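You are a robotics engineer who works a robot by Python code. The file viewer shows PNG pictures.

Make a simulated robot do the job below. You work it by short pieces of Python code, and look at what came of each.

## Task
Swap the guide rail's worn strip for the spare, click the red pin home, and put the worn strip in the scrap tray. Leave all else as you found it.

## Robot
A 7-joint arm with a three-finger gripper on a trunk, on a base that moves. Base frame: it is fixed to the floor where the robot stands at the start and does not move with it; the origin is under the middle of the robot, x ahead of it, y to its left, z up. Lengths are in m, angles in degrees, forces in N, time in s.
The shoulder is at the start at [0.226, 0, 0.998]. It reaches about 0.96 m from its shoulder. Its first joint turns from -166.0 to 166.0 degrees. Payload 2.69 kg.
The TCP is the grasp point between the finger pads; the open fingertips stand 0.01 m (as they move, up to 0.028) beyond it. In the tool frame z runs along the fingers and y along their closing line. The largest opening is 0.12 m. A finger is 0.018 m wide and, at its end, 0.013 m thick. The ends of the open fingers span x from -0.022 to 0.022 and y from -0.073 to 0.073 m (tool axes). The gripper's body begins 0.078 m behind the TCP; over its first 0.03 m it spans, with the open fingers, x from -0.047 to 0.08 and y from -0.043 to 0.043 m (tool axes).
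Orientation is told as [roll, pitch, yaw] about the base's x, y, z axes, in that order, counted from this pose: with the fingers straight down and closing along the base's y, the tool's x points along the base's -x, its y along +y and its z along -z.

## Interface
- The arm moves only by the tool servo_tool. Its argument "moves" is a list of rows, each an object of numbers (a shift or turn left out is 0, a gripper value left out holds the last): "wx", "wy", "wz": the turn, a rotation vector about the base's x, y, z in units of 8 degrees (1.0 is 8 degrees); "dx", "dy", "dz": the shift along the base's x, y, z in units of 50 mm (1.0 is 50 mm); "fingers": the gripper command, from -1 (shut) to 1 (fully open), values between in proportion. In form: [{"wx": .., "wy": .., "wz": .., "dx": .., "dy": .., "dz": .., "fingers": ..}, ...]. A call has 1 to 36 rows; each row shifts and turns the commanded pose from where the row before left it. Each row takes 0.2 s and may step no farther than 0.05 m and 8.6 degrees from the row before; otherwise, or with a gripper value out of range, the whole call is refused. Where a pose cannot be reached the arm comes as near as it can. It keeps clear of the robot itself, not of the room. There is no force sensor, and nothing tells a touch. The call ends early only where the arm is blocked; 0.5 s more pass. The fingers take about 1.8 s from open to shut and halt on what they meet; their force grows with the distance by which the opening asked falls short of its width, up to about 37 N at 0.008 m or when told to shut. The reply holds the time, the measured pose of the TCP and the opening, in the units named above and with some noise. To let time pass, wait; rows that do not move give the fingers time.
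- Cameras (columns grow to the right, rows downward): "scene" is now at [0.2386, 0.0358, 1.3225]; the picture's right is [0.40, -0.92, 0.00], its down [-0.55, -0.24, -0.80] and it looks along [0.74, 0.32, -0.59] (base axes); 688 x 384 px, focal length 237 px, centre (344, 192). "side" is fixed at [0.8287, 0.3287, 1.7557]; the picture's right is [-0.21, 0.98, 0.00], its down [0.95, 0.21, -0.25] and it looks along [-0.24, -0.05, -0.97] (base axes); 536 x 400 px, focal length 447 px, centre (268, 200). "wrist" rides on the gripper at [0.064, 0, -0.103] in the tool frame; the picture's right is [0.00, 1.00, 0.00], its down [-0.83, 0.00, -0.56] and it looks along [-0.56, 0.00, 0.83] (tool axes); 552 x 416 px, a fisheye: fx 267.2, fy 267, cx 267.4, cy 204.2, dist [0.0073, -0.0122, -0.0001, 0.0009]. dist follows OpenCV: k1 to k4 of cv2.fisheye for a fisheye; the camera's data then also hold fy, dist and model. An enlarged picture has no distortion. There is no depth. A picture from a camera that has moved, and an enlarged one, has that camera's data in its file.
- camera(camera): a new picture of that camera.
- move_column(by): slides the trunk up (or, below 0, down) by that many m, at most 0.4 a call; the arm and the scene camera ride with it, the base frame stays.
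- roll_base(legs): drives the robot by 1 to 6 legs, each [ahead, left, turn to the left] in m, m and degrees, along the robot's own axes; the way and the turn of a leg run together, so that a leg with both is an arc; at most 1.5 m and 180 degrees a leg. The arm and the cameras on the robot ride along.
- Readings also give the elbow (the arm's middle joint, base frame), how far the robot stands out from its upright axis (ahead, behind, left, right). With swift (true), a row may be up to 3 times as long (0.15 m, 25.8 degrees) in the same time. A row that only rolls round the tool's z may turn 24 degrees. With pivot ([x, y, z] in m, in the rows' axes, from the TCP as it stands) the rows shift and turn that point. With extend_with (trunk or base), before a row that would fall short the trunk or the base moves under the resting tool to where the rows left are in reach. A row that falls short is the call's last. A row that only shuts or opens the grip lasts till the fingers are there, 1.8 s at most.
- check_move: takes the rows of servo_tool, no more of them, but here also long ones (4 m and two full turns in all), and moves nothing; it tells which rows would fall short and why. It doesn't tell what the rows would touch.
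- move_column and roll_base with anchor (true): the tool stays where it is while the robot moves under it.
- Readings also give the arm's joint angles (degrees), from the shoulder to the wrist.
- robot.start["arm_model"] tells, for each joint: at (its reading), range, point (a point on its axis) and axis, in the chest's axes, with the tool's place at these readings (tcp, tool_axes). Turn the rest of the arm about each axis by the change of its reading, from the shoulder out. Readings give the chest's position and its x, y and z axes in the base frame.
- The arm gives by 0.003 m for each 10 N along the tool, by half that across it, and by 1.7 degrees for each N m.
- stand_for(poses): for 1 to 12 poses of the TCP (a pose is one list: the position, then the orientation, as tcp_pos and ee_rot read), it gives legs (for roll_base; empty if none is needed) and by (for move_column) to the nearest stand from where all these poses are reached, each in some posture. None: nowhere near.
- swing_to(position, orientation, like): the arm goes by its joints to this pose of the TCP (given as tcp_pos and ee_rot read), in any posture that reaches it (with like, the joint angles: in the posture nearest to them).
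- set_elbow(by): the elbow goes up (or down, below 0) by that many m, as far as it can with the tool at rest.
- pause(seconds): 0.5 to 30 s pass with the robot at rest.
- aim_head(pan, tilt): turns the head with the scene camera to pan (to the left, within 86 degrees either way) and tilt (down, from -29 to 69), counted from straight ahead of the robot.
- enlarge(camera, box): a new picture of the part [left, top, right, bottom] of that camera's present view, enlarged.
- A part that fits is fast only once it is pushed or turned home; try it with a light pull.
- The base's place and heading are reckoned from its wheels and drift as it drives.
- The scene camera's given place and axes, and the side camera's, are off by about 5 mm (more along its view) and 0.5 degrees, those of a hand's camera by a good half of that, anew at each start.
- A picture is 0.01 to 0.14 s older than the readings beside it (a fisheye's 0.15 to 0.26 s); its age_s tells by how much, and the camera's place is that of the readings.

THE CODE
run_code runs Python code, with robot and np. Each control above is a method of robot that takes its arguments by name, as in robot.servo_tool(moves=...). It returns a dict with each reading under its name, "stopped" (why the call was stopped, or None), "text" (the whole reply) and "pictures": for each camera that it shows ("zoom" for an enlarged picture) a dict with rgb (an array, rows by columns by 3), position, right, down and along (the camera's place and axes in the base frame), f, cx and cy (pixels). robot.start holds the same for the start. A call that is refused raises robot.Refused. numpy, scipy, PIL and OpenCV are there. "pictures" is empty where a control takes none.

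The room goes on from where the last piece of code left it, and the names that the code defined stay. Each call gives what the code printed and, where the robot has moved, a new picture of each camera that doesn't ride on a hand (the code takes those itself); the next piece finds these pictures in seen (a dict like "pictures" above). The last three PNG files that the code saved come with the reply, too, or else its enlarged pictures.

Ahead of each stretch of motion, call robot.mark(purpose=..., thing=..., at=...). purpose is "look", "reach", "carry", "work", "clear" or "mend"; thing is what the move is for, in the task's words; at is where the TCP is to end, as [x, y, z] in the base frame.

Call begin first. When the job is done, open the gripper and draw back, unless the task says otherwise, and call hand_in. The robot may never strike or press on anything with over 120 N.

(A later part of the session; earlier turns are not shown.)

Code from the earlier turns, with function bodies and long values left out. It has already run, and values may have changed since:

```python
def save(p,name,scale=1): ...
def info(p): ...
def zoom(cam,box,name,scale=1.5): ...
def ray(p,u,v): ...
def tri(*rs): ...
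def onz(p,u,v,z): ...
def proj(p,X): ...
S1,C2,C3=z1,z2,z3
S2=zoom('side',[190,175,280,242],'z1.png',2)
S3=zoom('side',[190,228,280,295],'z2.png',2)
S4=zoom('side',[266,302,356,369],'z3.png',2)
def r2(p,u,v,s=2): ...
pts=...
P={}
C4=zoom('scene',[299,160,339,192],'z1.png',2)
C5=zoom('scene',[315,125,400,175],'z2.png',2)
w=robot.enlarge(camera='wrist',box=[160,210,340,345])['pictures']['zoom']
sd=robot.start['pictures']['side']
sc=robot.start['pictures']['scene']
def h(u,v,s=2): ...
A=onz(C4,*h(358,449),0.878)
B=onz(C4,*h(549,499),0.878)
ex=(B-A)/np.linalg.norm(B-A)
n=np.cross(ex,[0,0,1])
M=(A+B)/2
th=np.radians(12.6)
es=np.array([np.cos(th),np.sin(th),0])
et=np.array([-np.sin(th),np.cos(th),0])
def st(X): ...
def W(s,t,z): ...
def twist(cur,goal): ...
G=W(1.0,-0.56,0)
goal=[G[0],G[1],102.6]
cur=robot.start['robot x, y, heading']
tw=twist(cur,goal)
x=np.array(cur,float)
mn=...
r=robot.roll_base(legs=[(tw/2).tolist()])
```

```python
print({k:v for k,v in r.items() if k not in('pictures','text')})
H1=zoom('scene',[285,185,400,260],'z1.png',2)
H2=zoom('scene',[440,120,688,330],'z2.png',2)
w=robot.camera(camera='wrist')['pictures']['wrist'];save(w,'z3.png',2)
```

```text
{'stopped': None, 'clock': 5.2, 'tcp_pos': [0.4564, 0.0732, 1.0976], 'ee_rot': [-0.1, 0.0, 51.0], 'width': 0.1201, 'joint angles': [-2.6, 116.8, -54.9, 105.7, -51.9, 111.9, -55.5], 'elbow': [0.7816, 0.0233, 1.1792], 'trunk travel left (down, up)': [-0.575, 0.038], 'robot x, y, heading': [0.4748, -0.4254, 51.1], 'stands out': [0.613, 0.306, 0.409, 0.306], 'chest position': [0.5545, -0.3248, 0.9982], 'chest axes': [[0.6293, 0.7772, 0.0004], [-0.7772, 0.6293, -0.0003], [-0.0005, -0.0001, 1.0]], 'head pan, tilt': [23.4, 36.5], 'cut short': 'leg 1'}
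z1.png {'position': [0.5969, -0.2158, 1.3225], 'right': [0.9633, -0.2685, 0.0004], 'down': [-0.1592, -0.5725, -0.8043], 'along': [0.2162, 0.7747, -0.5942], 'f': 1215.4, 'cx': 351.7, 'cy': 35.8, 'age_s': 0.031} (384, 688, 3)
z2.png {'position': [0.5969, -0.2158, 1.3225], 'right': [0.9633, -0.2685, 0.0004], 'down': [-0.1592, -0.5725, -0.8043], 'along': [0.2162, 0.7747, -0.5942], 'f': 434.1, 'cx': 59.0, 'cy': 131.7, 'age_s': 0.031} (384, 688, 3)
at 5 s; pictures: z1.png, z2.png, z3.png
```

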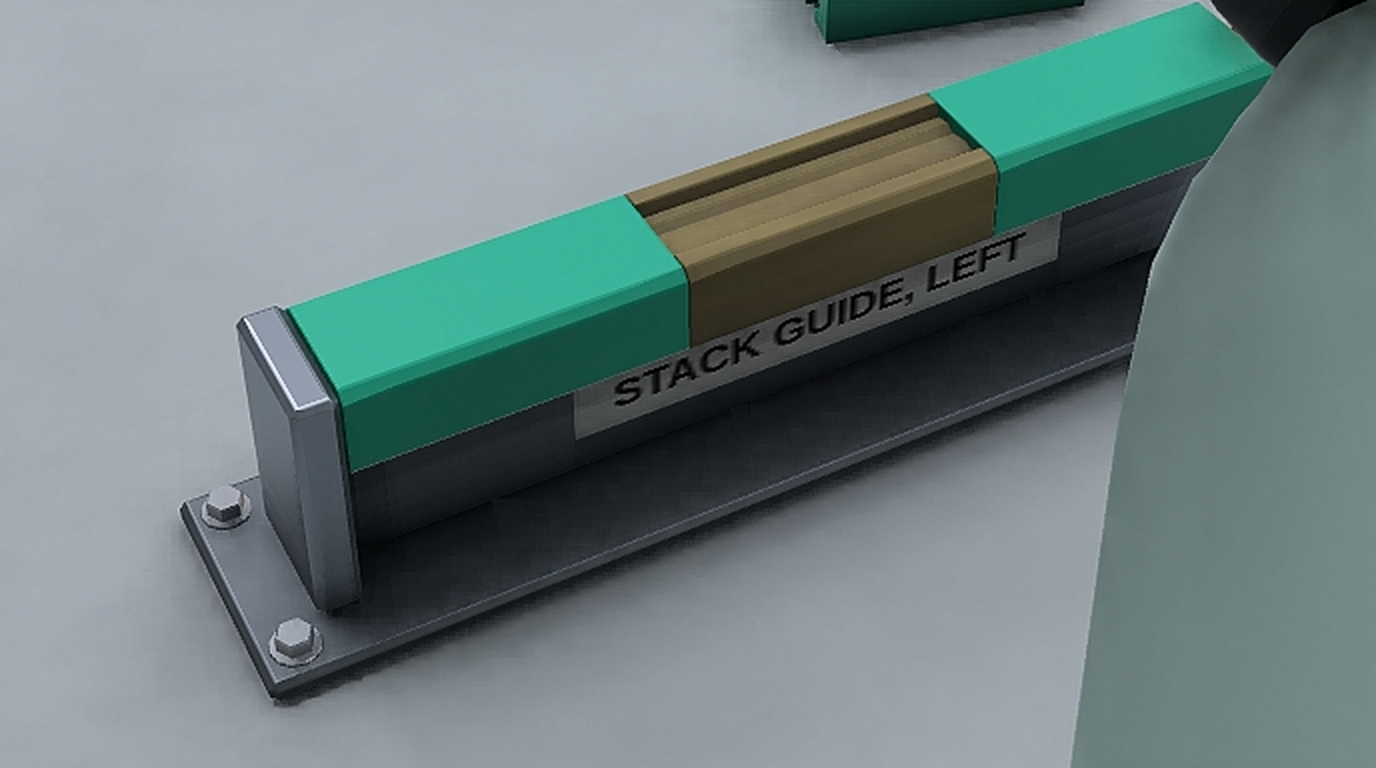

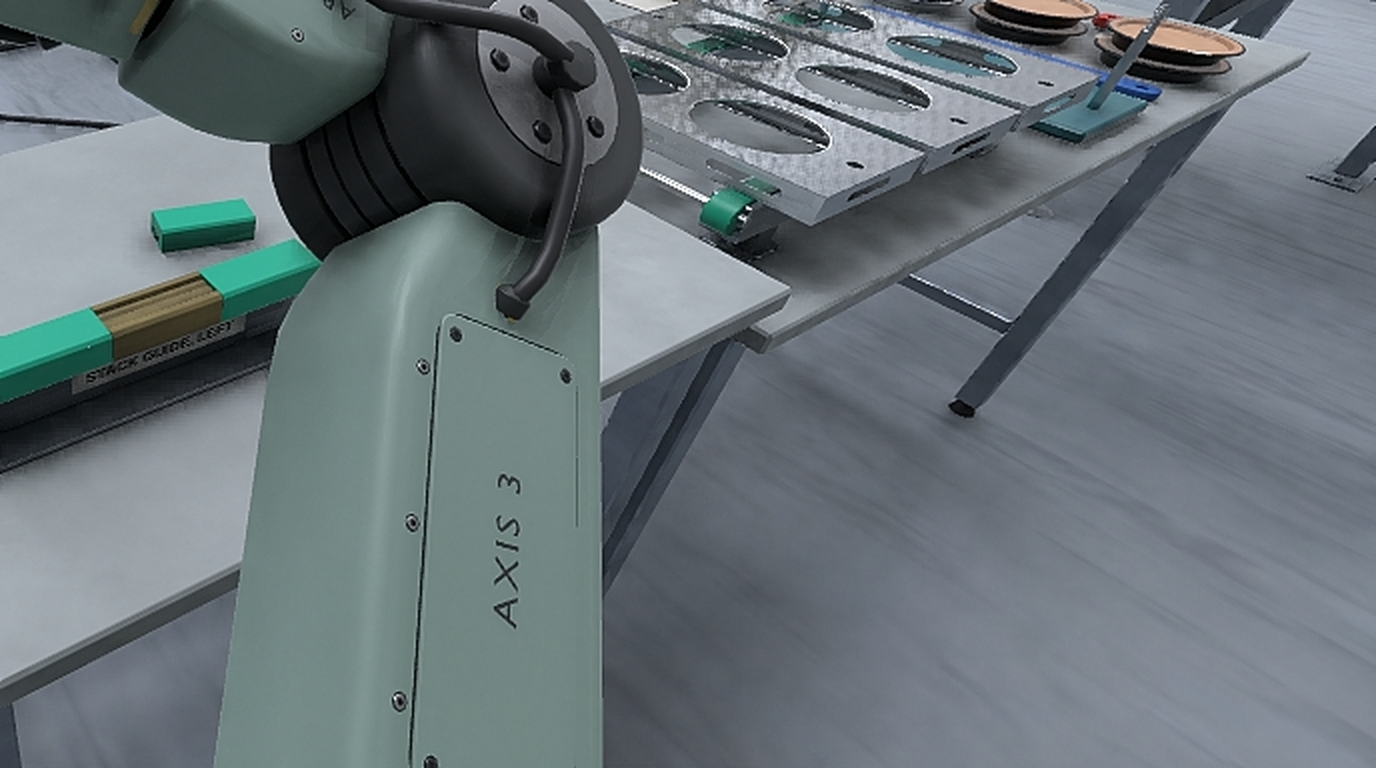

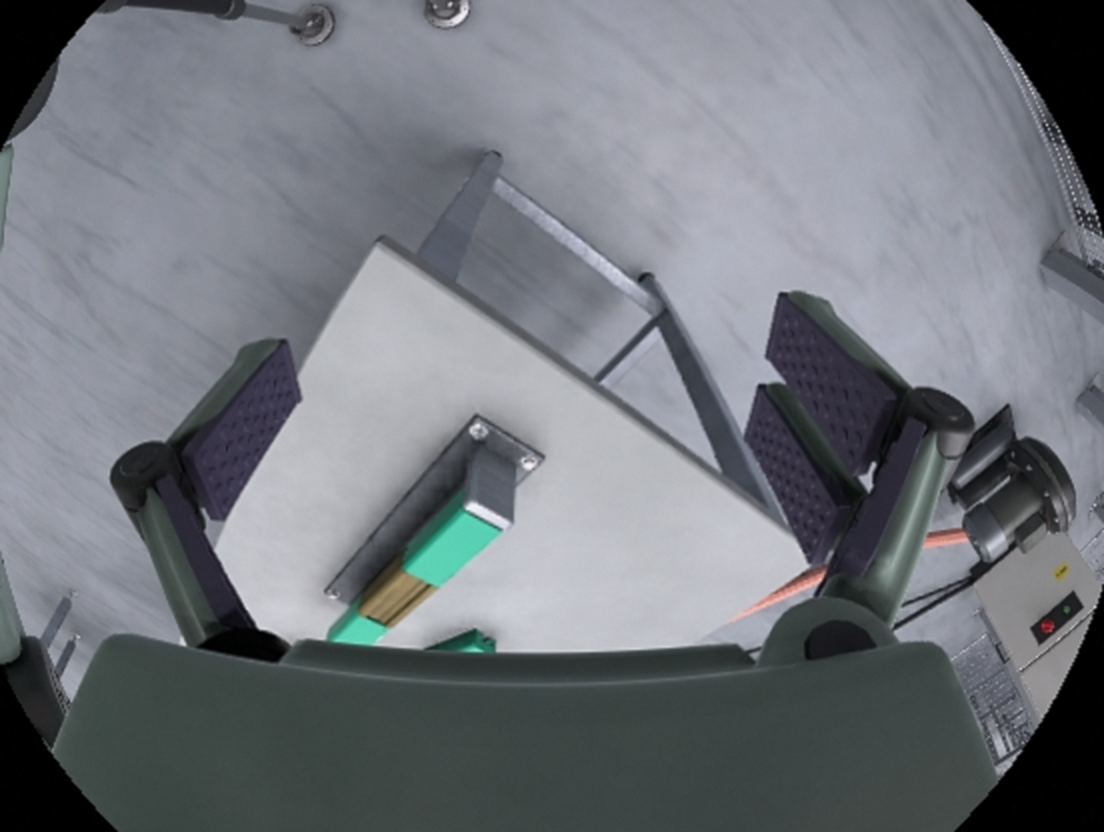

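```python
tw=twist(r['robot x, y, heading'],goal);print(tw)
r=robot.roll_base(legs=[tw.tolist()]);print(r['text'])
r=robot.aim_head(pan=5,tilt=45);print(r['text'])
```

```text
[ 0.2444 -0.605  51.5   ]
clock: 10.4
tcp_pos: [0.7005, -0.037, 1.097]
ee_rot: [0.0, 0.0, 101.7]
width: 0.1201
joint angles: [-2.6, 116.8, -54.9, 105.7, -51.9, 111.9, -55.5]
elbow: [0.9443, 0.1807, 1.179]
trunk travel left (down, up): [-0.575, 0.038]
robot x, y, heading: [1.0987, -0.3362, 101.9]
stands out: [0.613, 0.306, 0.409, 0.306]
chest position: [1.0714, -0.2141, 0.9976]
chest axes: [[-0.2023, 0.9793, -0.0001], [-0.9793, -0.2023, -0.0003], [-0.0003, 0.0, 1.0]]
head pan, tilt: [23.4, 36.5]
cut short: leg 1
clock: 11.7
tcp_pos: [0.7009, -0.0368, 1.0972]
ee_rot: [0.0, 0.0, 101.7]
width: 0.1201
joint angles: [-2.6, 116.8, -54.9, 105.6, -51.9, 111.9, -55.5]
elbow: [0.9443, 0.1807, 1.179]
trunk travel left (down, up): [-0.575, 0.038]
robot x, y, heading: [1.0989, -0.336, 101.9]
stands out: [0.613, 0.306, 0.409, 0.306]
chest position: [1.0718, -0.214, 0.9976]
chest axes: [[-0.2024, 0.9793, 0.0], [-0.9793, -0.2024, 0.0], [0.0, 0.0, 1.0]]
head pan, tilt: [5.1, 45.0]
at 12 s; pictures: scene, side
```

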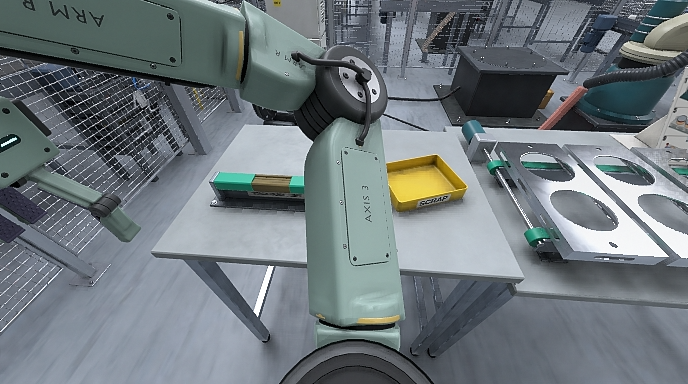

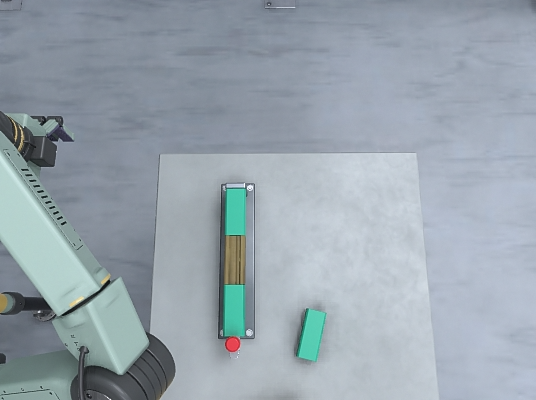

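```python
from scipy.spatial.transform import Rotation as Rot
R0=np.diag([-1.,1,-1])
last=r
def Rof(e): return Rot.from_euler('xyz',e,degrees=True)
def fcmd(w): return float(np.clip(w/0.06-1,-1,1))
def path_rows(p0,e0,wps,step=0.035,rstep=7.0,w0=None,w1=None,smooth=True):
    """wps: list of (pos,euler). corners rounded by dense resampling"""
    ps=[np.array(p0,float)]+[np.array(p,float) for p,_ in wps];Rs=[Rof(e0)]+[Rof(e) for _,e in wps]
    L=[max(np.linalg.norm(ps[i+1]-ps[i])/step,np.degrees((Rs[i+1]*Rs[i].inv()).magnitude())/rstep,1e-6) for i in range(len(wps))]
    cum=np.r_[0,np.cumsum(L)];T=cum[-1]
    n=int(np.ceil(T))+(2 if smooth and T>1.5 else 0)
    v=np.ones(n)
    if smooth and n>=4: v[0]=v[-1]=0.35;v[1]=v[-2]=0.75
    u=np.r_[0,np.cumsum(v)]/v.sum()*T
    def at(x):
        i=min(np.searchsorted(cum,x,side='right')-1,len(L)-1);a=(x-cum[i])/L[i]
        return ps[i]+a*(ps[i+1]-ps[i]),Rot.from_rotvec(a*(Rs[i+1]*Rs[i].inv()).as_rotvec())*Rs[i]
    rows=[];pp,Rp=at(0)
    for k in range(1,n+1):
        p,R_=at(u[k]);d=(p-pp)/0.05;w=np.degrees((R_*Rp.inv()).as_rotvec())/8
        row=dict(dx=d[0],dy=d[1],dz=d[2],wx=w[0],wy=w[1],wz=w[2])
        if w1 is not None: row['fingers']=fcmd(w1)
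        rows.append({a:float(b) for a,b in row.items()});pp,Rp=p,R_
    return rows
def show(r):
    print('t',r['clock'],'tcp',r['tcp_pos'],'st',st(np.array(r['tcp_pos'])),'rot',r['ee_rot'],'w',r['width'],'\n j',r['joint angles'],'elbow',r['elbow'],'chest',r['chest position'],'stopped',r['stopped'],{k:v for k,v in r.items() if k not in('pictures','text','clock','tcp_pos','ee_rot','width','joint angles','elbow','stopped','trunk travel left (down, up)','robot x, y, heading','stands out','chest position','chest axes','head pan, tilt')})
D1=zoom('scene',[200,150,315,214],'z1.png',2)
D2=zoom('scene',[375,145,490,220],'z2.png',2)
for k in ['n_near-','n_near+','n_far-','n_far+','f_near-','f_near+']:
    print(k,(proj(D1,P[k])+0.5)*2-0.5)
rows=path_rows(last['tcp_pos'],last['ee_rot'],[(W(0.92,0.0744,1.03),[0,0,12.6])],step=0.04,rstep=8,w1=0.06)
print(len(rows));print(robot.check_move(moves=rows)['text'])
```

```text
z1.png {'position': [1.041, -0.1037, 1.3095], 'right': [0.9574, 0.2887, 0.0], 'down': [0.2042, -0.6772, -0.7069], 'along': [-0.2041, 0.6768, -0.7073], 'f': 1420.2, 'cx': 861.5, 'cy': 251.8, 'age_s': 0.035} (384, 688, 3)
z2.png {'position': [1.041, -0.1037, 1.3095], 'right': [0.9574, 0.2887, 0.0], 'down': [0.2042, -0.6772, -0.7069], 'along': [-0.2041, 0.6768, -0.7073], 'f': 1215.4, 'cx': -109.1, 'cy': 240.6, 'age_s': 0.035} (384, 688, 3)
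n_near- [122.3602 396.784 ]
n_near+ [197.6153 290.5487]
n_far- [566.4541 415.8504]
n_far+ [625.2691 310.3864]
f_near- [1028.7321  442.0946]
f_near+ [1068.8285  333.5207]
14
every row is in reach
at 12 s; pictures: scene, side, z1.png, z2.png
```

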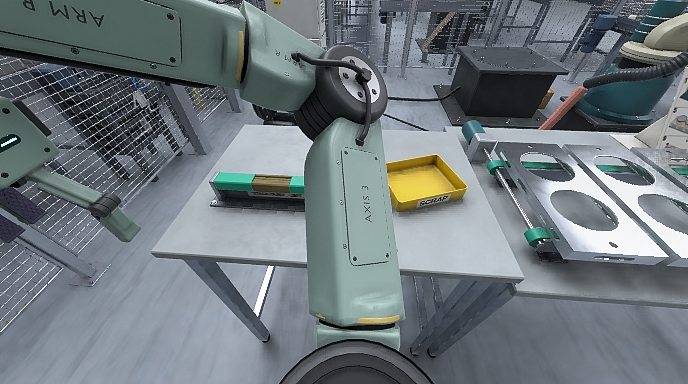

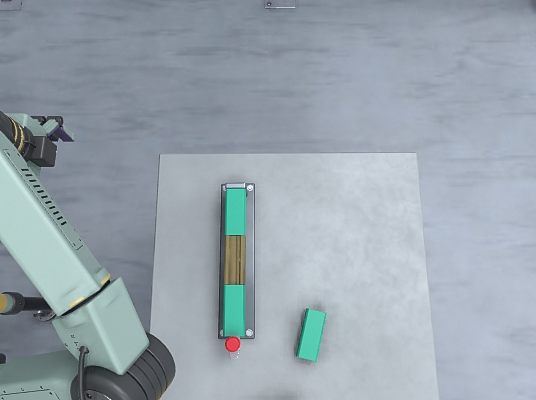

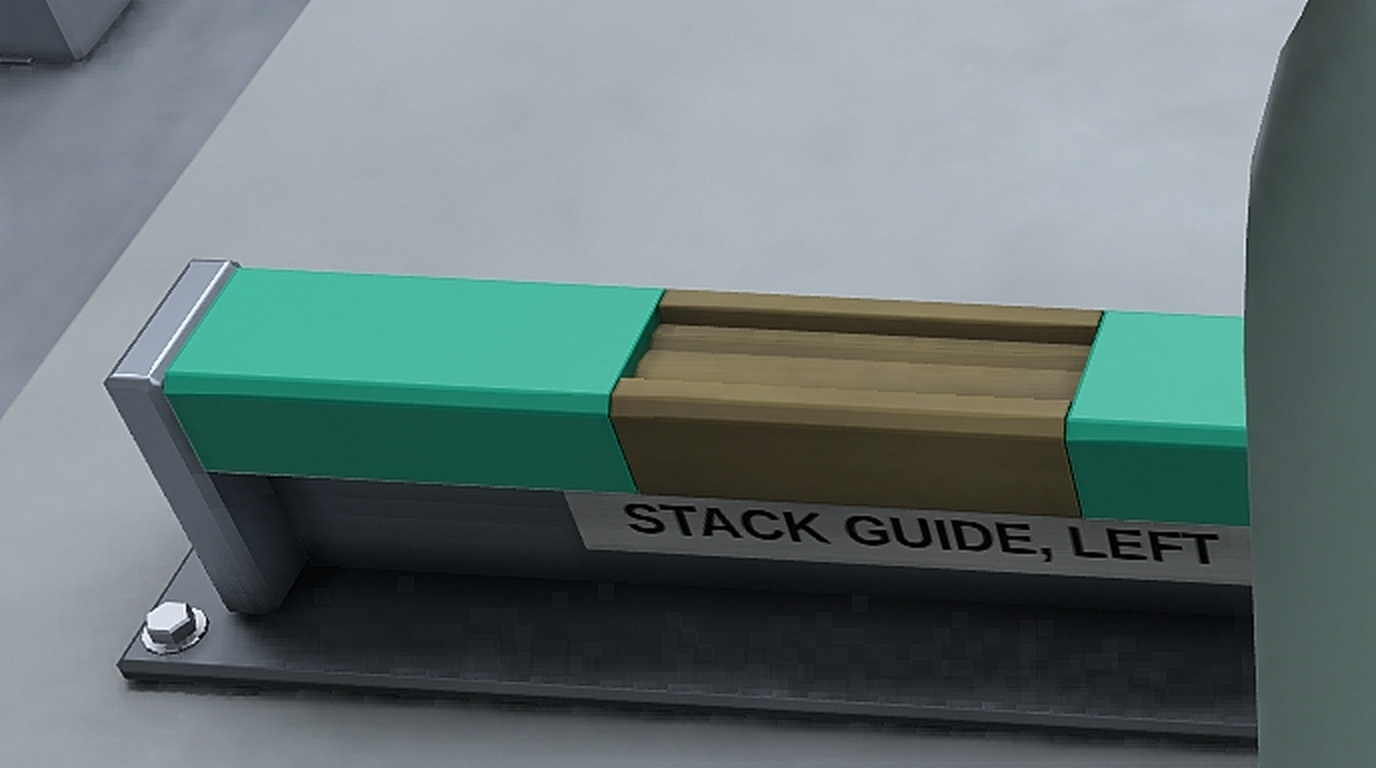

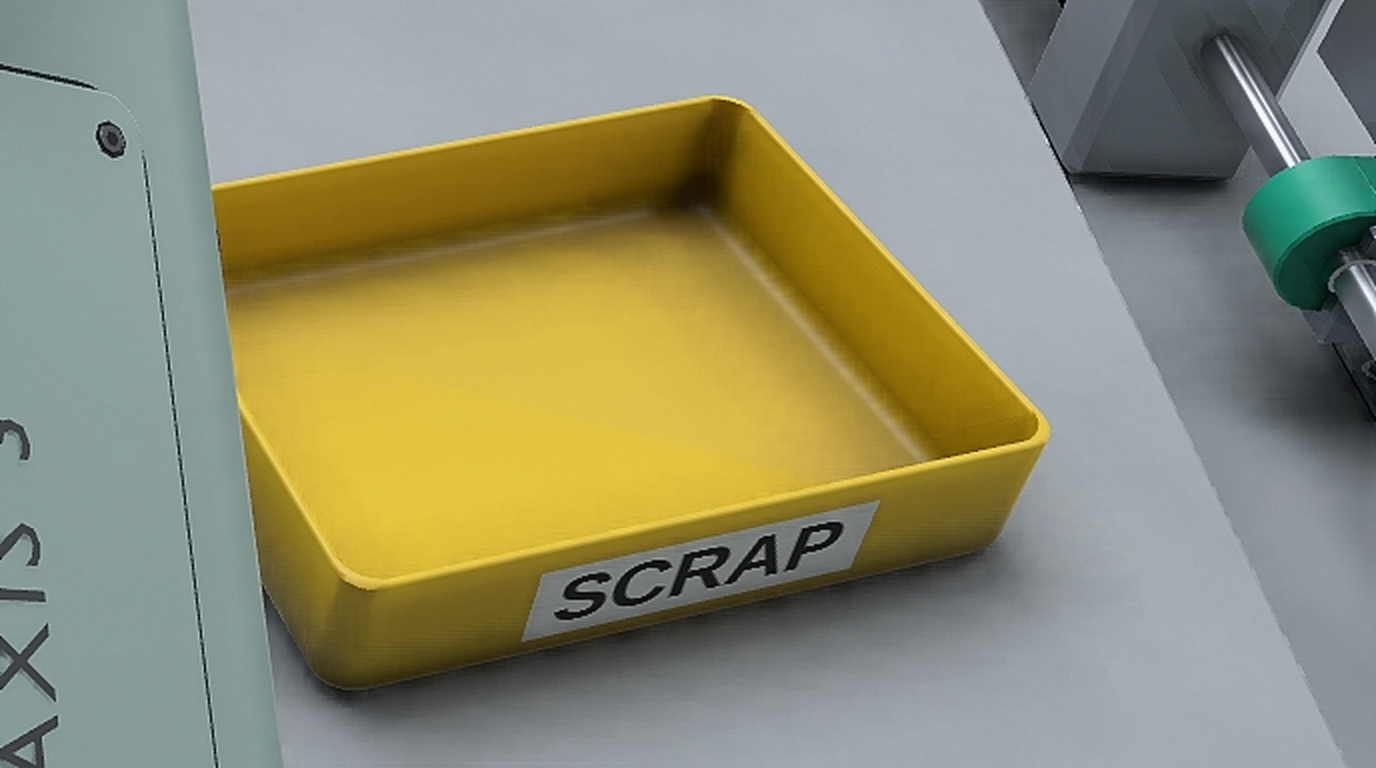

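```python
for k,uv in {'n_near-':(168,373),'n_near+':(238,268),'n_far-':(616,393),'n_far+':(663,290),'f_near-':(1070,418),'f_near+':(1104,311)}.items():
    X=onz(D1,*h(*uv),0.9287);print(k,st(X),st(X)-st(P[k]))
for uv in [(355,592),(1055,437),(735,93)]: print('tray rim',st(onz(D2,*h(*uv),0.893)))
for uv in [(340,692),(992,548)]: print('tray bottom',st(onz(D2,*h(*uv),0.853)))
def servo(rows,**k):
    global last
    last=robot.servo_tool(moves=rows,**k);show(last);return last
tgt=W(0.925,0.078,1.02)
robot.mark(purpose='reach',thing='red pin',at=W(0.94,0.08,0.945).tolist())
servo(path_rows(last['tcp_pos'],last['ee_rot'],[(tgt,[0,0,12.6])],step=0.04,rstep=8,w1=0.06))
def wrist(name,scale=2):
    w=robot.camera(camera='wrist')['pictures']['wrist'];save(w,name,scale);return w
w1=wrist('z1.png')
```

```text
n_near- [0.6546 0.0655 0.9287] [0.0059 0.0072 0.0002]
n_near+ [0.6543 0.0977 0.9287] [0.0053 0.0073 0.0003]
n_far- [0.7454 0.0663 0.9287] [ 0.007   0.0078 -0.0006]
n_far+ [0.7442 0.0973 0.9287] [0.0056 0.0066 0.0001]
f_near- [0.8364 0.0657 0.9287] [ 0.0063  0.0075 -0.0002]
f_near+ [0.8359 0.0975 0.9287] [ 0.0055  0.0074 -0.    ]
tray rim [1.098  0.0605 0.893 ]
tray rim [1.2751 0.1253 0.893 ]
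tray rim [1.2254 0.2649 0.893 ]
tray bottom [1.1013 0.0642 0.853 ]
tray bottom [1.2736 0.1254 0.853 ]
t 14.9 tcp [0.885, 0.2758, 1.0233] st [0.9239 0.0761 1.0233] rot [-0.1, 0.2, 12.6] w 0.06 
 j [45.8, 110.1, -65.2, 104.1, -63.1, 107.3, -24.0] elbow [1.2135, 0.1764, 1.1347] chest [1.0717, -0.2141, 0.9975] stopped None {"joints allow a turn about the tool's z of": [200.0, -150.0]}
at 15 s; pictures: scene, side, z1.png
```

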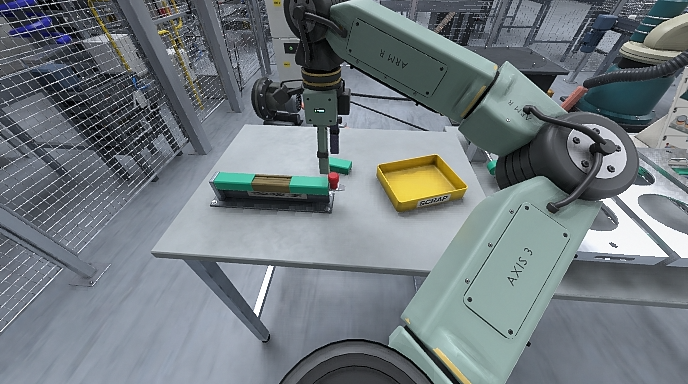

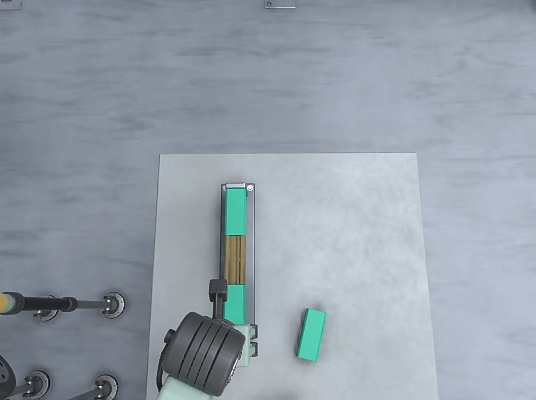

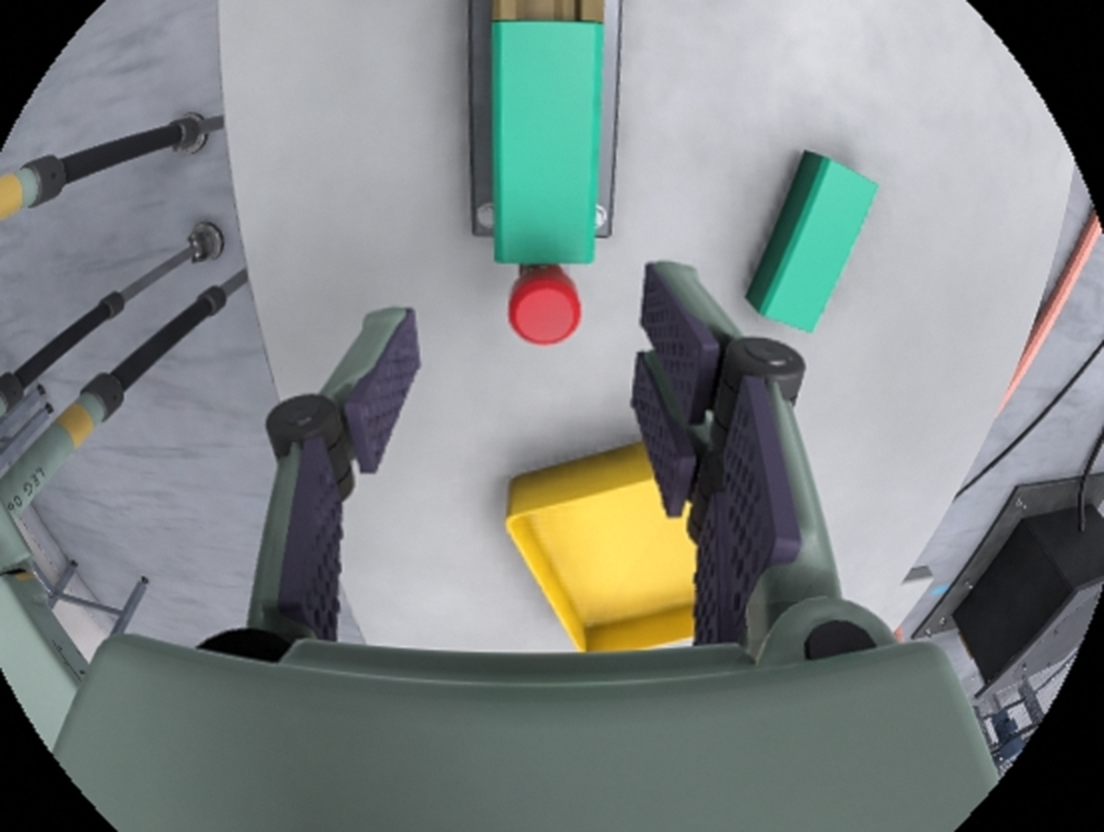

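```python
E1=zoom('scene',[305,160,362,215],'z1.png',2)
E2=zoom('wrist',[215,95,330,185],'z2.png',2)
E3=zoom('wrist',[190,0,355,125],'z3.png',2)
```

```text
z1.png {'position': [1.041, -0.1038, 1.3093], 'right': [0.9574, 0.2886, 0.0], 'down': [0.2042, -0.6772, -0.7069], 'along': [-0.204, 0.6768, -0.7073], 'f': 1657.4, 'cx': 417.3, 'cy': 223.4, 'age_s': 0.028} (384, 688, 3)
z2.png {'position': [0.8231, 0.263, 1.1281], 'right': [-0.2232, 0.9748, -0.0026], 'down': [0.8118, 0.1873, 0.5531], 'along': [0.5397, 0.1213, -0.8331], 'f': 1190.9, 'cx': 250.5, 'cy': 581.7, 'age_s': 0.215} (552, 552, 3)
z3.png {'position': [0.8231, 0.263, 1.1281], 'right': [-0.2232, 0.9748, -0.0026], 'down': [0.8118, 0.1873, 0.5531], 'along': [0.5397, 0.1213, -0.8331], 'f': 680.2, 'cx': 257.1, 'cy': 723.4, 'age_s': 0.215} (552, 552, 3)
at 15 s; pictures: z1.png, z2.png, z3.png
```

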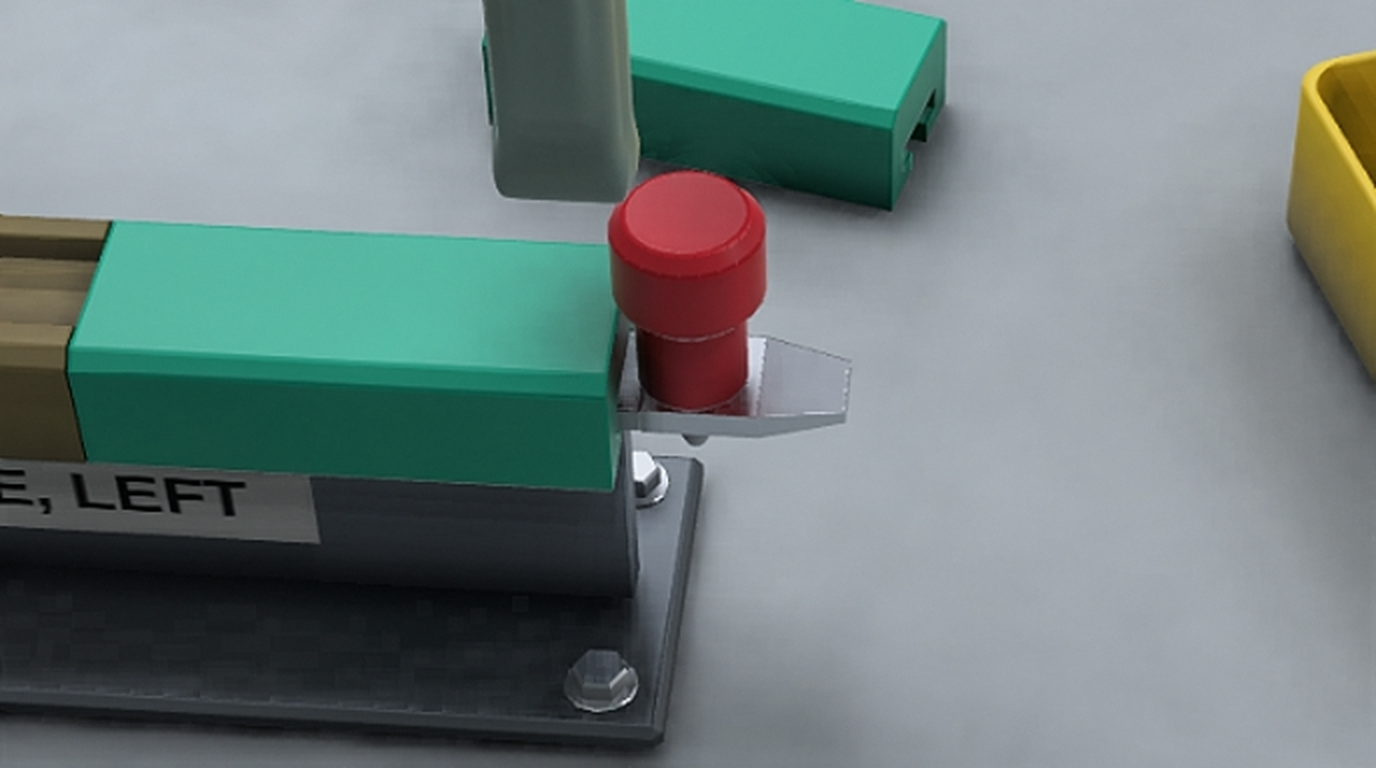

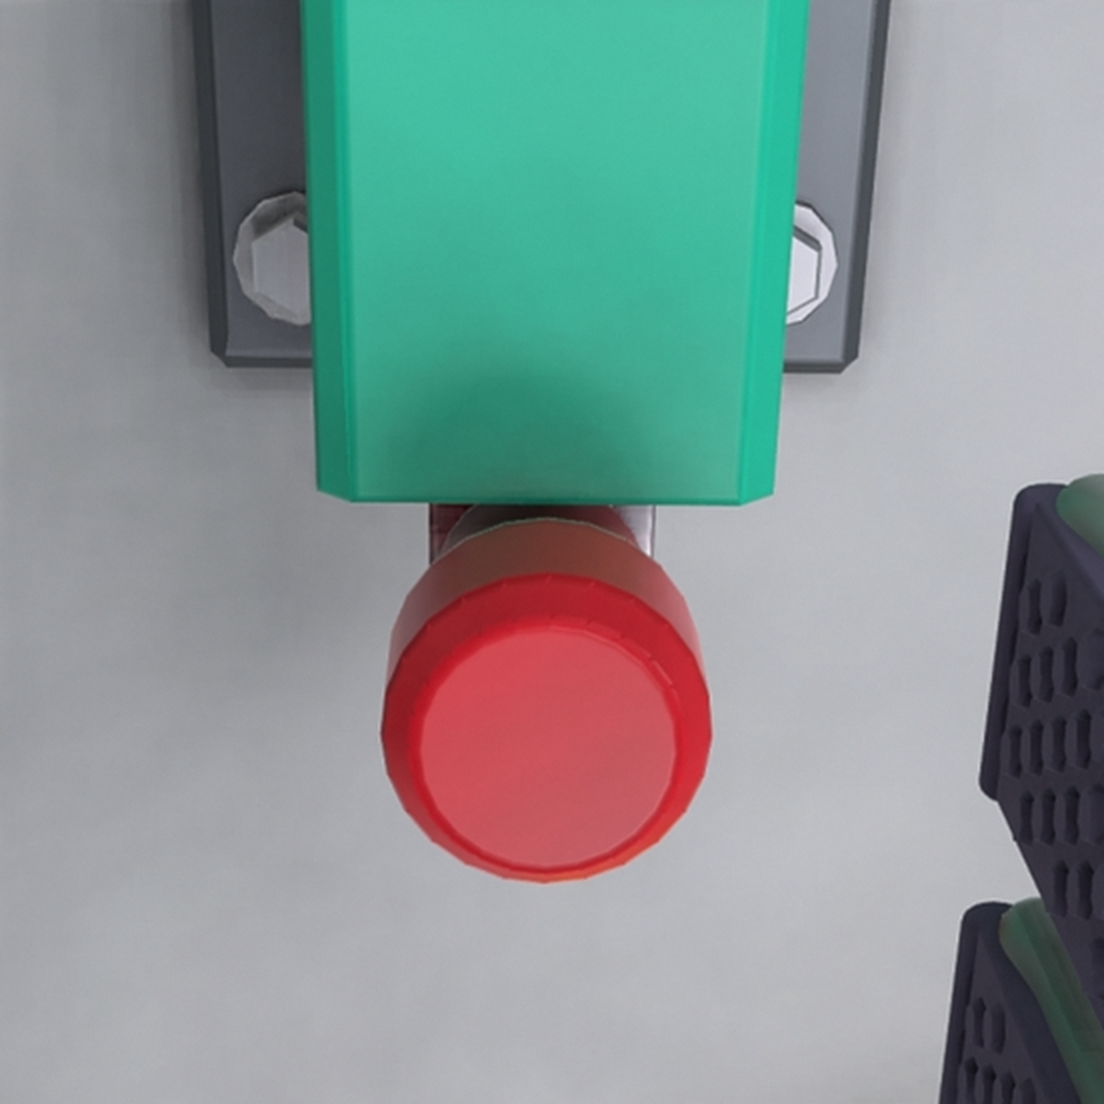

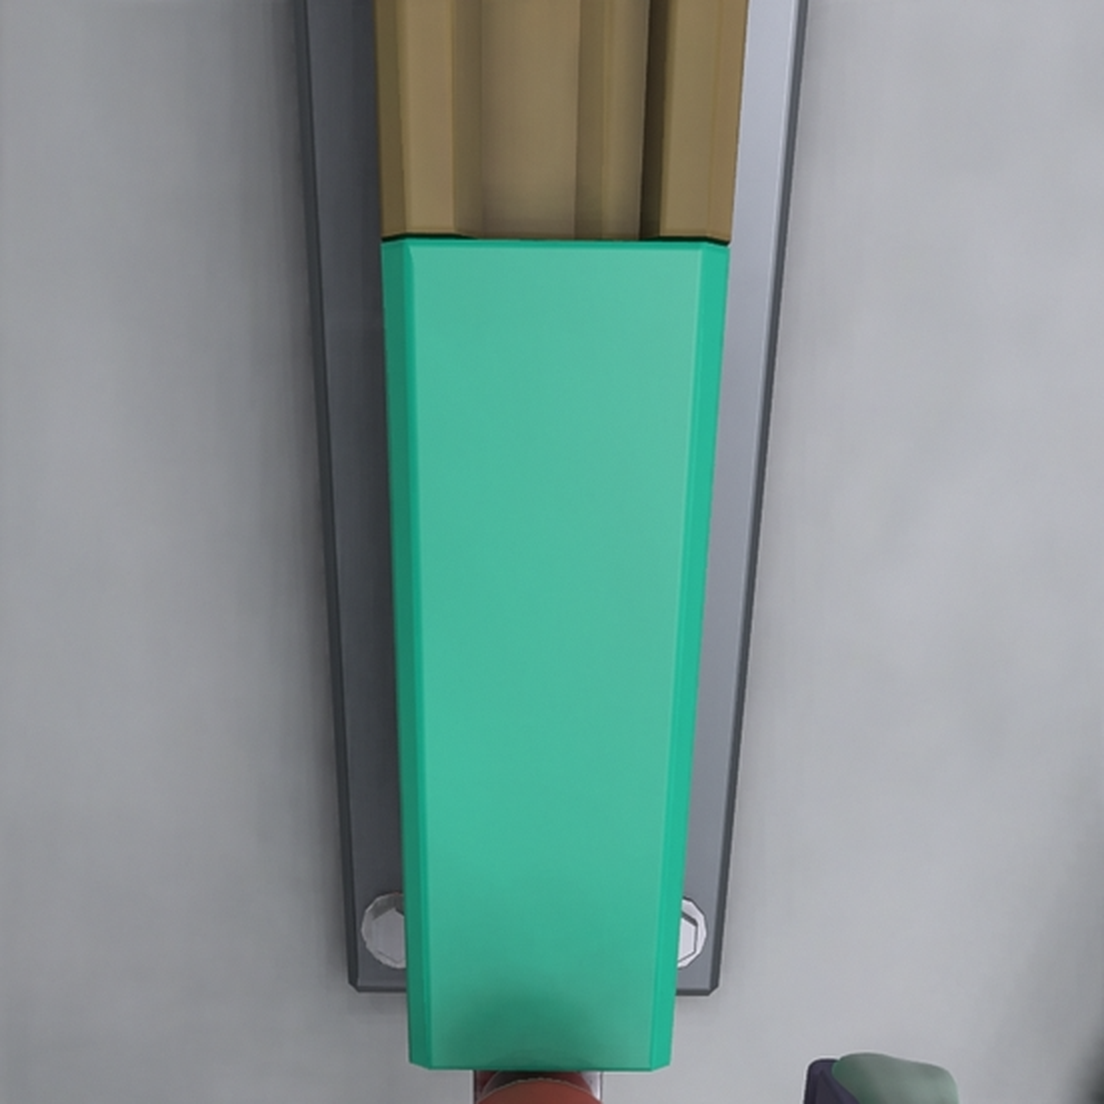

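```python
from scipy.optimize import least_squares
for z in (0.925,0.929,0.933):
    a=[st(onz(E3,*h(*uv),z)) for uv in [(411,248),(702,251),(431,1066),(652,1067)]]
    print(z,np.array(a)[:,:2].ravel(),'w',a[1][1]-a[0][1],a[3][1]-a[2][1],'L',a[2][0]-a[0][0],'yaw',np.degrees(np.arctan2(a[2][1]+a[3][1]-a[0][1]-a[1][1],a[2][0]+a[3][0]-a[0][0]-a[1][0])))
for nm,a,b in [('near-',(E3,411,248),(E1,73,345)),('near+',(E3,702,251),(E1,113,222)),('far-',(E2,355,497),(E1,611,372)),('pin',(E2,547,748),(E1,688,213))]:
    X,e=tri(r2(*a),r2(*b));print(nm,st(X),e)
print('scene only')
for uv in [(73,345),(113,222),(611,372)]: print(st(onz(E1,*h(*uv),0.929)))
def ont(p,u,v,t):
    o,d=r2(p,u,v);return st(o+d*(t-o@et)/(d@et))
tc=0.0818
for nm,uv,t in [('pin top',(688,213),tc),('head front up',(688,278),tc-0.013),('head front low',(690,338),tc-0.013),('neck bottom front',(693,410),tc-0.009),('tip',(696,445),tc-0.001),('taper top',(761,416),tc-0.0105),('taper bot',(760,436),tc-0.0105),('nose top',(846,415),tc-0.0065),('nose bot',(845,422),tc-0.0065),('nose top+',(851,361),tc+0.0065),('taper top+',(765,337),tc+0.0105),('strip bot',(611,491),tc-0.019),('strip ch',(607,397),tc-0.019),('headL',(609,240),tc),('headR',(767,240),tc),('neckL',(638,365),tc),('neckR',(748,365),tc)]:
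    print(nm,ont(E1,*uv,t))
F1=zoom('wrist',[165,120,395,290],'z1.png',2)
F2=zoom('scene',[285,60,375,180],'z2.png',2)
F3=zoom('wrist',[355,60,460,180],'z3.png',2)
hov1=last
```

```text
0.925 [0.8328 0.0647 0.8329 0.0976 0.9264 0.0643 0.9264 0.0977] w 0.03291275016318217 0.03339691438917117 L 0.09360042980983818 yaw -0.12492750050614881
0.929 [0.8334 0.065  0.8335 0.0972 0.9251 0.0645 0.9251 0.0973] w 0.03226454238054935 0.03273917112202844 L 0.09175699446153973 yaw -0.1249275005061551
0.933 [0.8339 0.0652 0.834  0.0968 0.9238 0.0648 0.9238 0.0969] w 0.03161633459791652 0.03208142785488571 L 0.08991355911324173 yaw -0.12492750050615668
near- [0.835  0.0654 0.929 ] [0.001642701894849199, 0.0016427018948491198]
near+ [0.8346 0.0976 0.9281] [0.0012853808723543025, 0.0012853808723543557]
far- [0.9263 0.0649 0.9289] [0.0011154769829889275, 0.0011154769829887468]
pin [0.9388 0.0809 0.951 ] [0.0004830385393726512, 0.00048303853937239937]
scene only
[0.8367 0.0655 0.929 ]
[0.8363 0.0968 0.929 ]
[0.9272 0.0656 0.929 ]
pin top [0.9391 0.0818 0.9506]
head front up [0.9403 0.0688 0.948 ]
head front low [0.9403 0.0688 0.9346]
neck bottom front [0.9397 0.0728 0.914 ]
tip [0.9389 0.0808 0.8976]
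taper top [0.9515 0.0713 0.9149]
taper bot [0.9513 0.0713 0.9101]
nose top [0.9657 0.0753 0.9122]
nose bot [0.9655 0.0753 0.9106]
nose top+ [0.9656 0.0883 0.9127]
taper top+ [0.9503 0.0923 0.9136]
strip bot [0.9264 0.0628 0.9035]
strip ch [0.9268 0.0628 0.9259]
headL [0.9257 0.0818 0.9438]
headR [0.952  0.0818 0.9455]
neckL [0.9293 0.0818 0.9154]
neckR [0.9484 0.0818 0.9167]
z1.png {'position': [0.8231, 0.263, 1.1281], 'right': [-0.2232, 0.9748, -0.0026], 'down': [0.8118, 0.1873, 0.5531], 'along': [0.5397, 0.1213, -0.8331], 'f': 577.5, 'cx': 241.3, 'cy': 273.7, 'age_s': 0.215} (552, 552, 3)
z2.png {'position': [1.041, -0.1038, 1.3093], 'right': [0.9574, 0.2886, 0.0], 'down': [0.2042, -0.6772, -0.7069], 'along': [-0.204, 0.6768, -0.7073], 'f': 759.6, 'cx': 388.8, 'cy': 422.4, 'age_s': 0.028} (384, 688, 3)
z3.png {'position': [0.8231, 0.263, 1.1281], 'right': [-0.2232, 0.9748, -0.0026], 'down': [0.8118, 0.1873, 0.5531], 'along': [0.5397, 0.1213, -0.8331], 'f': 820.7, 'cx': -279.8, 'cy': 626.0, 'age_s': 0.215} (552, 552, 3)
at 15 s; pictures: z1.png, z2.png, z3.png
```

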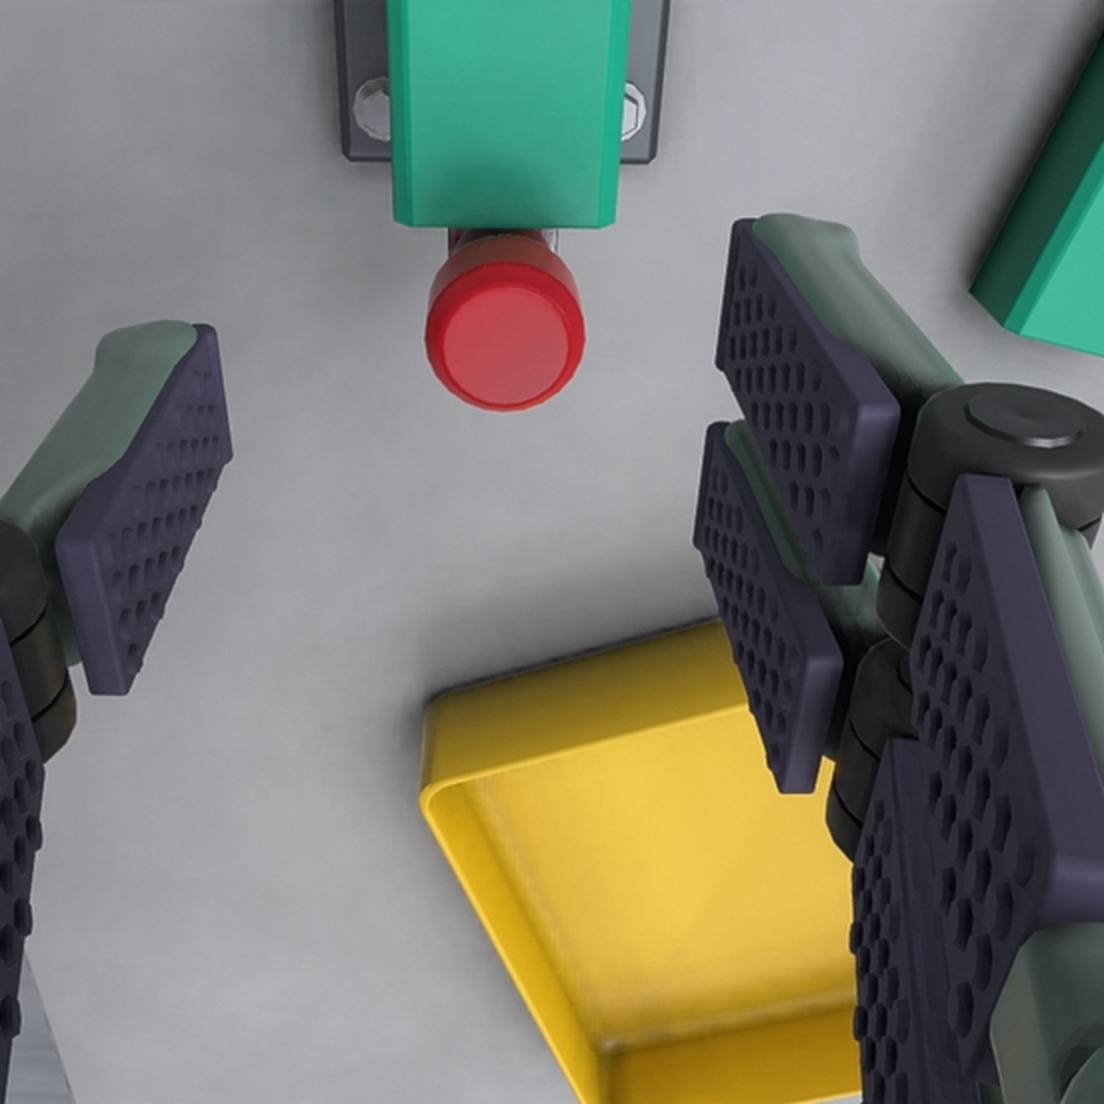

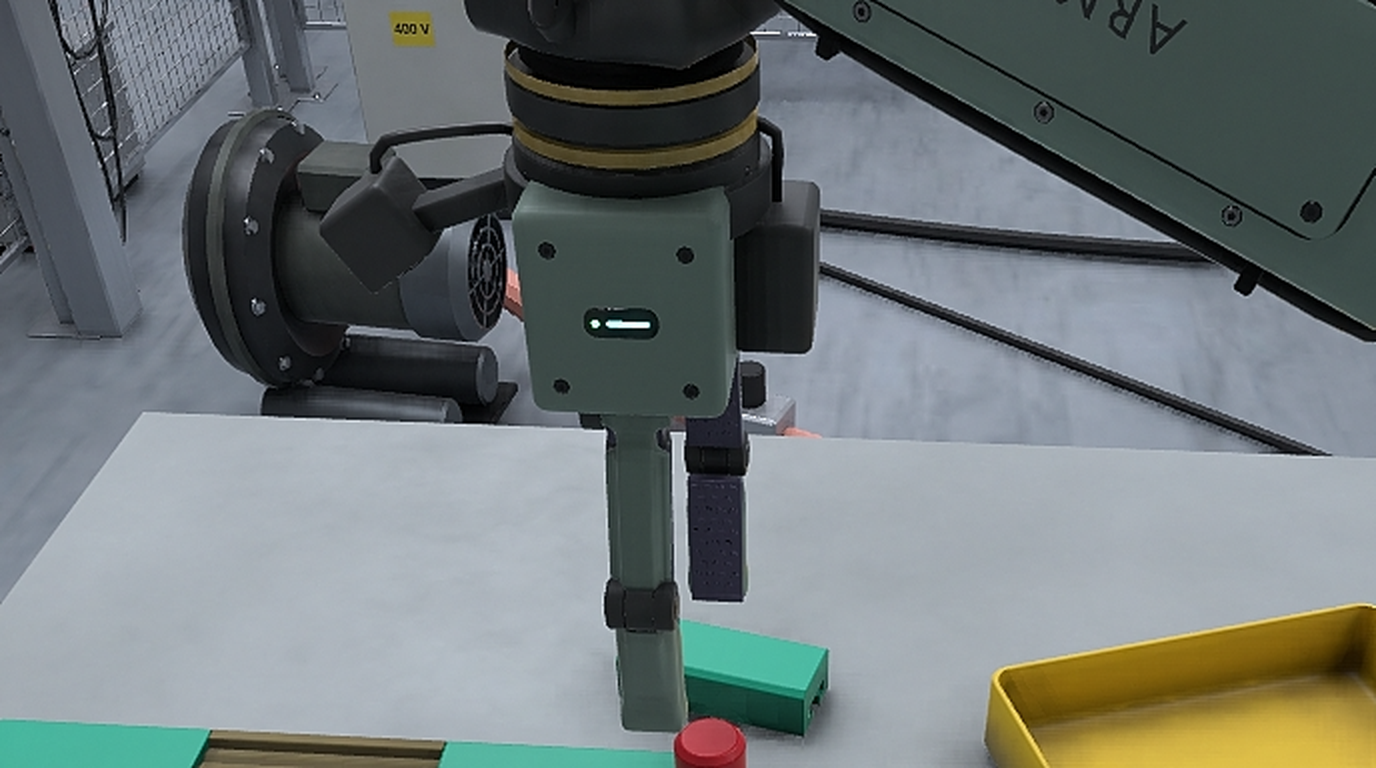

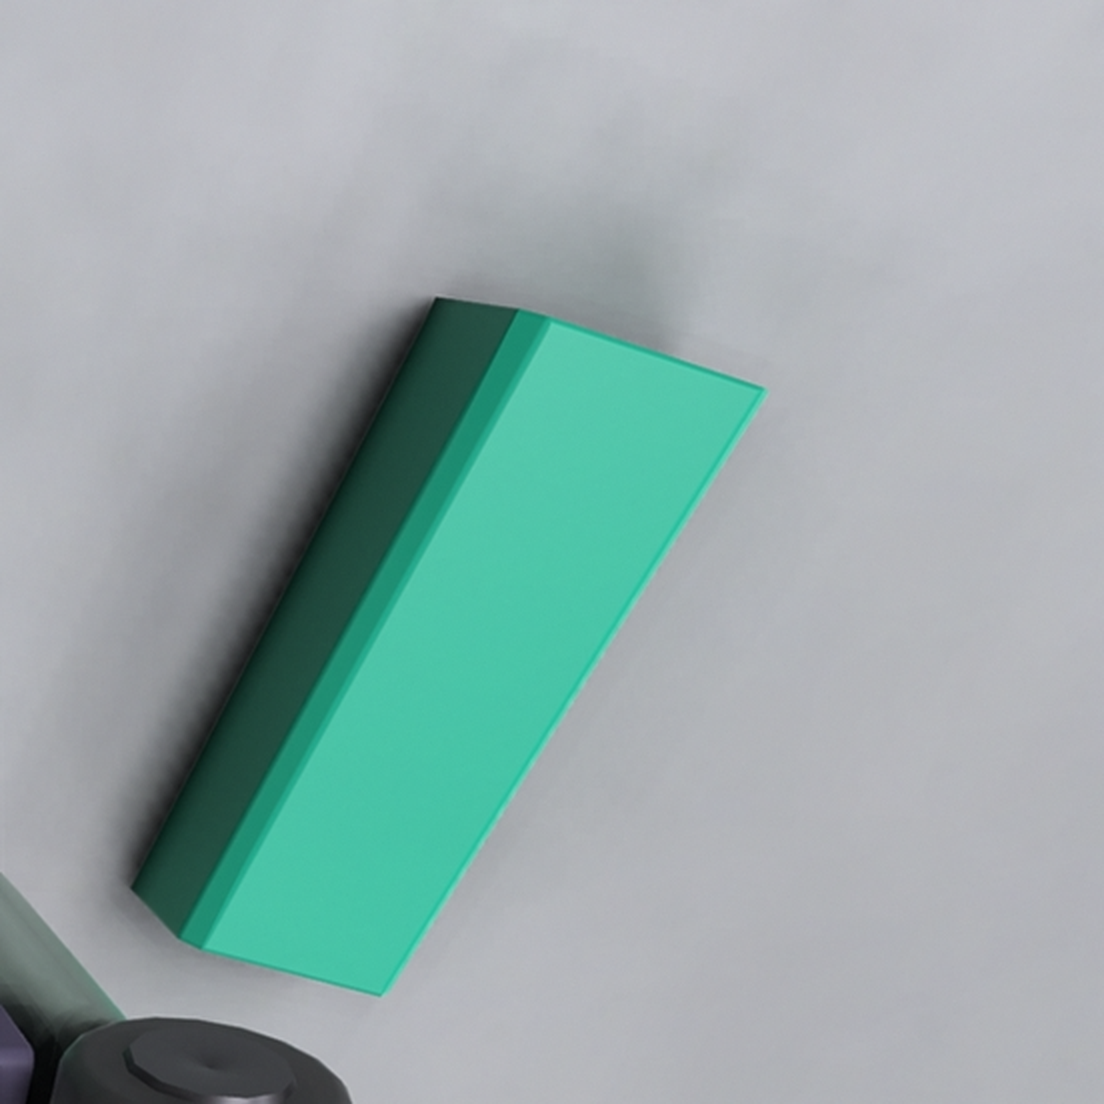

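```python
def toolR(r): return Rof(r['ee_rot']).as_matrix()@R0
def cam_in_tool(p,r):
    Rt=toolR(r);return Rt.T@(p['position']-np.array(r['tcp_pos'])),Rt.T@np.array([p['right'],p['down'],p['along']]).T
print(cam_in_tool(F1,hov1)); print(cam_in_tool(robot.start['pictures']['wrist'],robot.start))
ca=np.radians(34);RC0=np.array([[0,1,0],[-np.cos(ca),0,-np.sin(ca)],[-np.sin(ca),0,np.cos(ca)]]).T;PC0=np.array([0.064,0,-0.103])
print(RC0)
def camray(p,u,v,s=2):
    u,v=h(u,v,s);d=np.array([(u-p['cx'])/p['f'],(v-p['cy'])/p['f'],1]);return d/np.linalg.norm(d)
pads={'T':(-0.03,[(216,327),(232,458),(73,543),(127,693)]),'A':(0.03,[(735,222),(716,368),(860,407),(823,584)]),'B':(0.03,[(708,425),(694,543),(811,657),(783,791)])}
for k,(y,l) in pads.items():
    for uv in l:
        d=RC0@camray(F1,*uv);X=PC0+d*(y-PC0[1])/d[1];print(k,uv,(X*1000).round(1))
rr=robot.camera(camera='wrist');print(rr.keys())
```

```text
(array([ 0.0636,  0.0008, -0.1046]), array([[ 0.0052, -0.8312, -0.5561],
       [ 1.    ,  0.0047,  0.0021],
       [ 0.0009, -0.556 ,  0.8312]]))
(array([ 0.0645, -0.0006, -0.1035]), array([[ 0.0048, -0.8329, -0.5534],
       [ 1.    ,  0.0028,  0.0045],
       [-0.0022, -0.5535,  0.8329]]))
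[[ 0.     -0.829  -0.5592]
 [ 1.      0.      0.    ]
 [ 0.     -0.5592  0.829 ]]
T (216, 327) [ 12.  -30.   18.4]
T (232, 458) [ -4.3 -30.   17.4]
T (73, 543) [ 17.1 -30.  -32.8]
T (127, 693) [ -0.5 -30.  -29.2]
A (735, 222) [19.3 30.  32.7]
A (716, 368) [ 0.  30.  33.3]
A (860, 407) [ 21.9  30.  -20.5]
A (823, 584) [  4.4  30.  -20.3]
B (708, 425) [-8.6 30.  33.9]
B (694, 543) [-27.3  30.   33.6]
B (811, 657) [ -3.4  30.  -21. ]
B (783, 791) [-20.8  30.  -20.8]
dict_keys(['stopped', 'text', 'taken', 'pictures'])
at 15 s; pictures: none, as the robot has not moved
```

```python
print(rr['text'],rr['taken'])
for i in range(3):
    p=robot.camera(camera='wrist')['pictures']['wrist'];print(p['position'],p['right'],p['along'],p['age_s'])
def pj(p,c):
    return (np.array([p['cx']+p['f']*c[0]/c[2],p['cy']+p['f']*c[1]/c[2]])+0.5)*2-0.5
def res(x):
    dp,dr,zt,zb,hw,xc,hy=x[:3],x[3:6],*x[6:]
    Rc=RC0@Rot.from_rotvec(dr).as_matrix();pc=PC0+dp;o=[]
    for k,c,y in [('T',0,-hy),('A',xc,hy),('B',-xc,hy)]:
        for (sx,z),uv in zip([(1,zt),(-1,zt),(1,zb),(-1,zb)],pads[k][1]):
            o+=list((pj(F1,Rc.T@(np.array([c+sx*hw,y,z])-pc))-uv)/4)
    return np.r_[o,dp/0.003,dr/0.006,(hy-0.03)/0.0005]
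s_=least_squares(res,[0,0,0,0,0,0,0.025,-0.025,0.009,0.013,0.03],x_scale=0.001);print(s_.x*1000,s_.fun.round(1))
print(robot.check_move(moves=[{'dz':0.0}]))
```

```text
taken 
[0.8231 0.263  1.1281] [-0.2232  0.9748 -0.0026] [ 0.5397  0.1213 -0.8331] 0.215
[0.8231 0.263  1.1281] [-0.2232  0.9748 -0.0026] [ 0.5397  0.1213 -0.8331] 0.215
[0.8231 0.263  1.1281] [-0.2232  0.9748 -0.0026] [ 0.5397  0.1213 -0.8331] 0.215
[ -4.3118   1.6299  -0.      16.262    2.8278   0.8253  22.7318 -23.321    8.3814  12.2134  30.234 ] [-3.1 -0.2 -2.7 -0.9  4.5 -0.2 -0.4  1.5  1.3 -0.2  1.7 -1.4 -1.4  0.1 -0.9  0.8  1.9 -1.   1.8 -1.4 -1.4  0.4 -1.1  1.3 -1.4  0.5 -0.   2.7  0.5
  0.1  0.5]
{'stopped': None, 'text': 'every row is in reach', 'every row is in reach': '', 'pictures': {}}
at 15 s; pictures: scene, side
```

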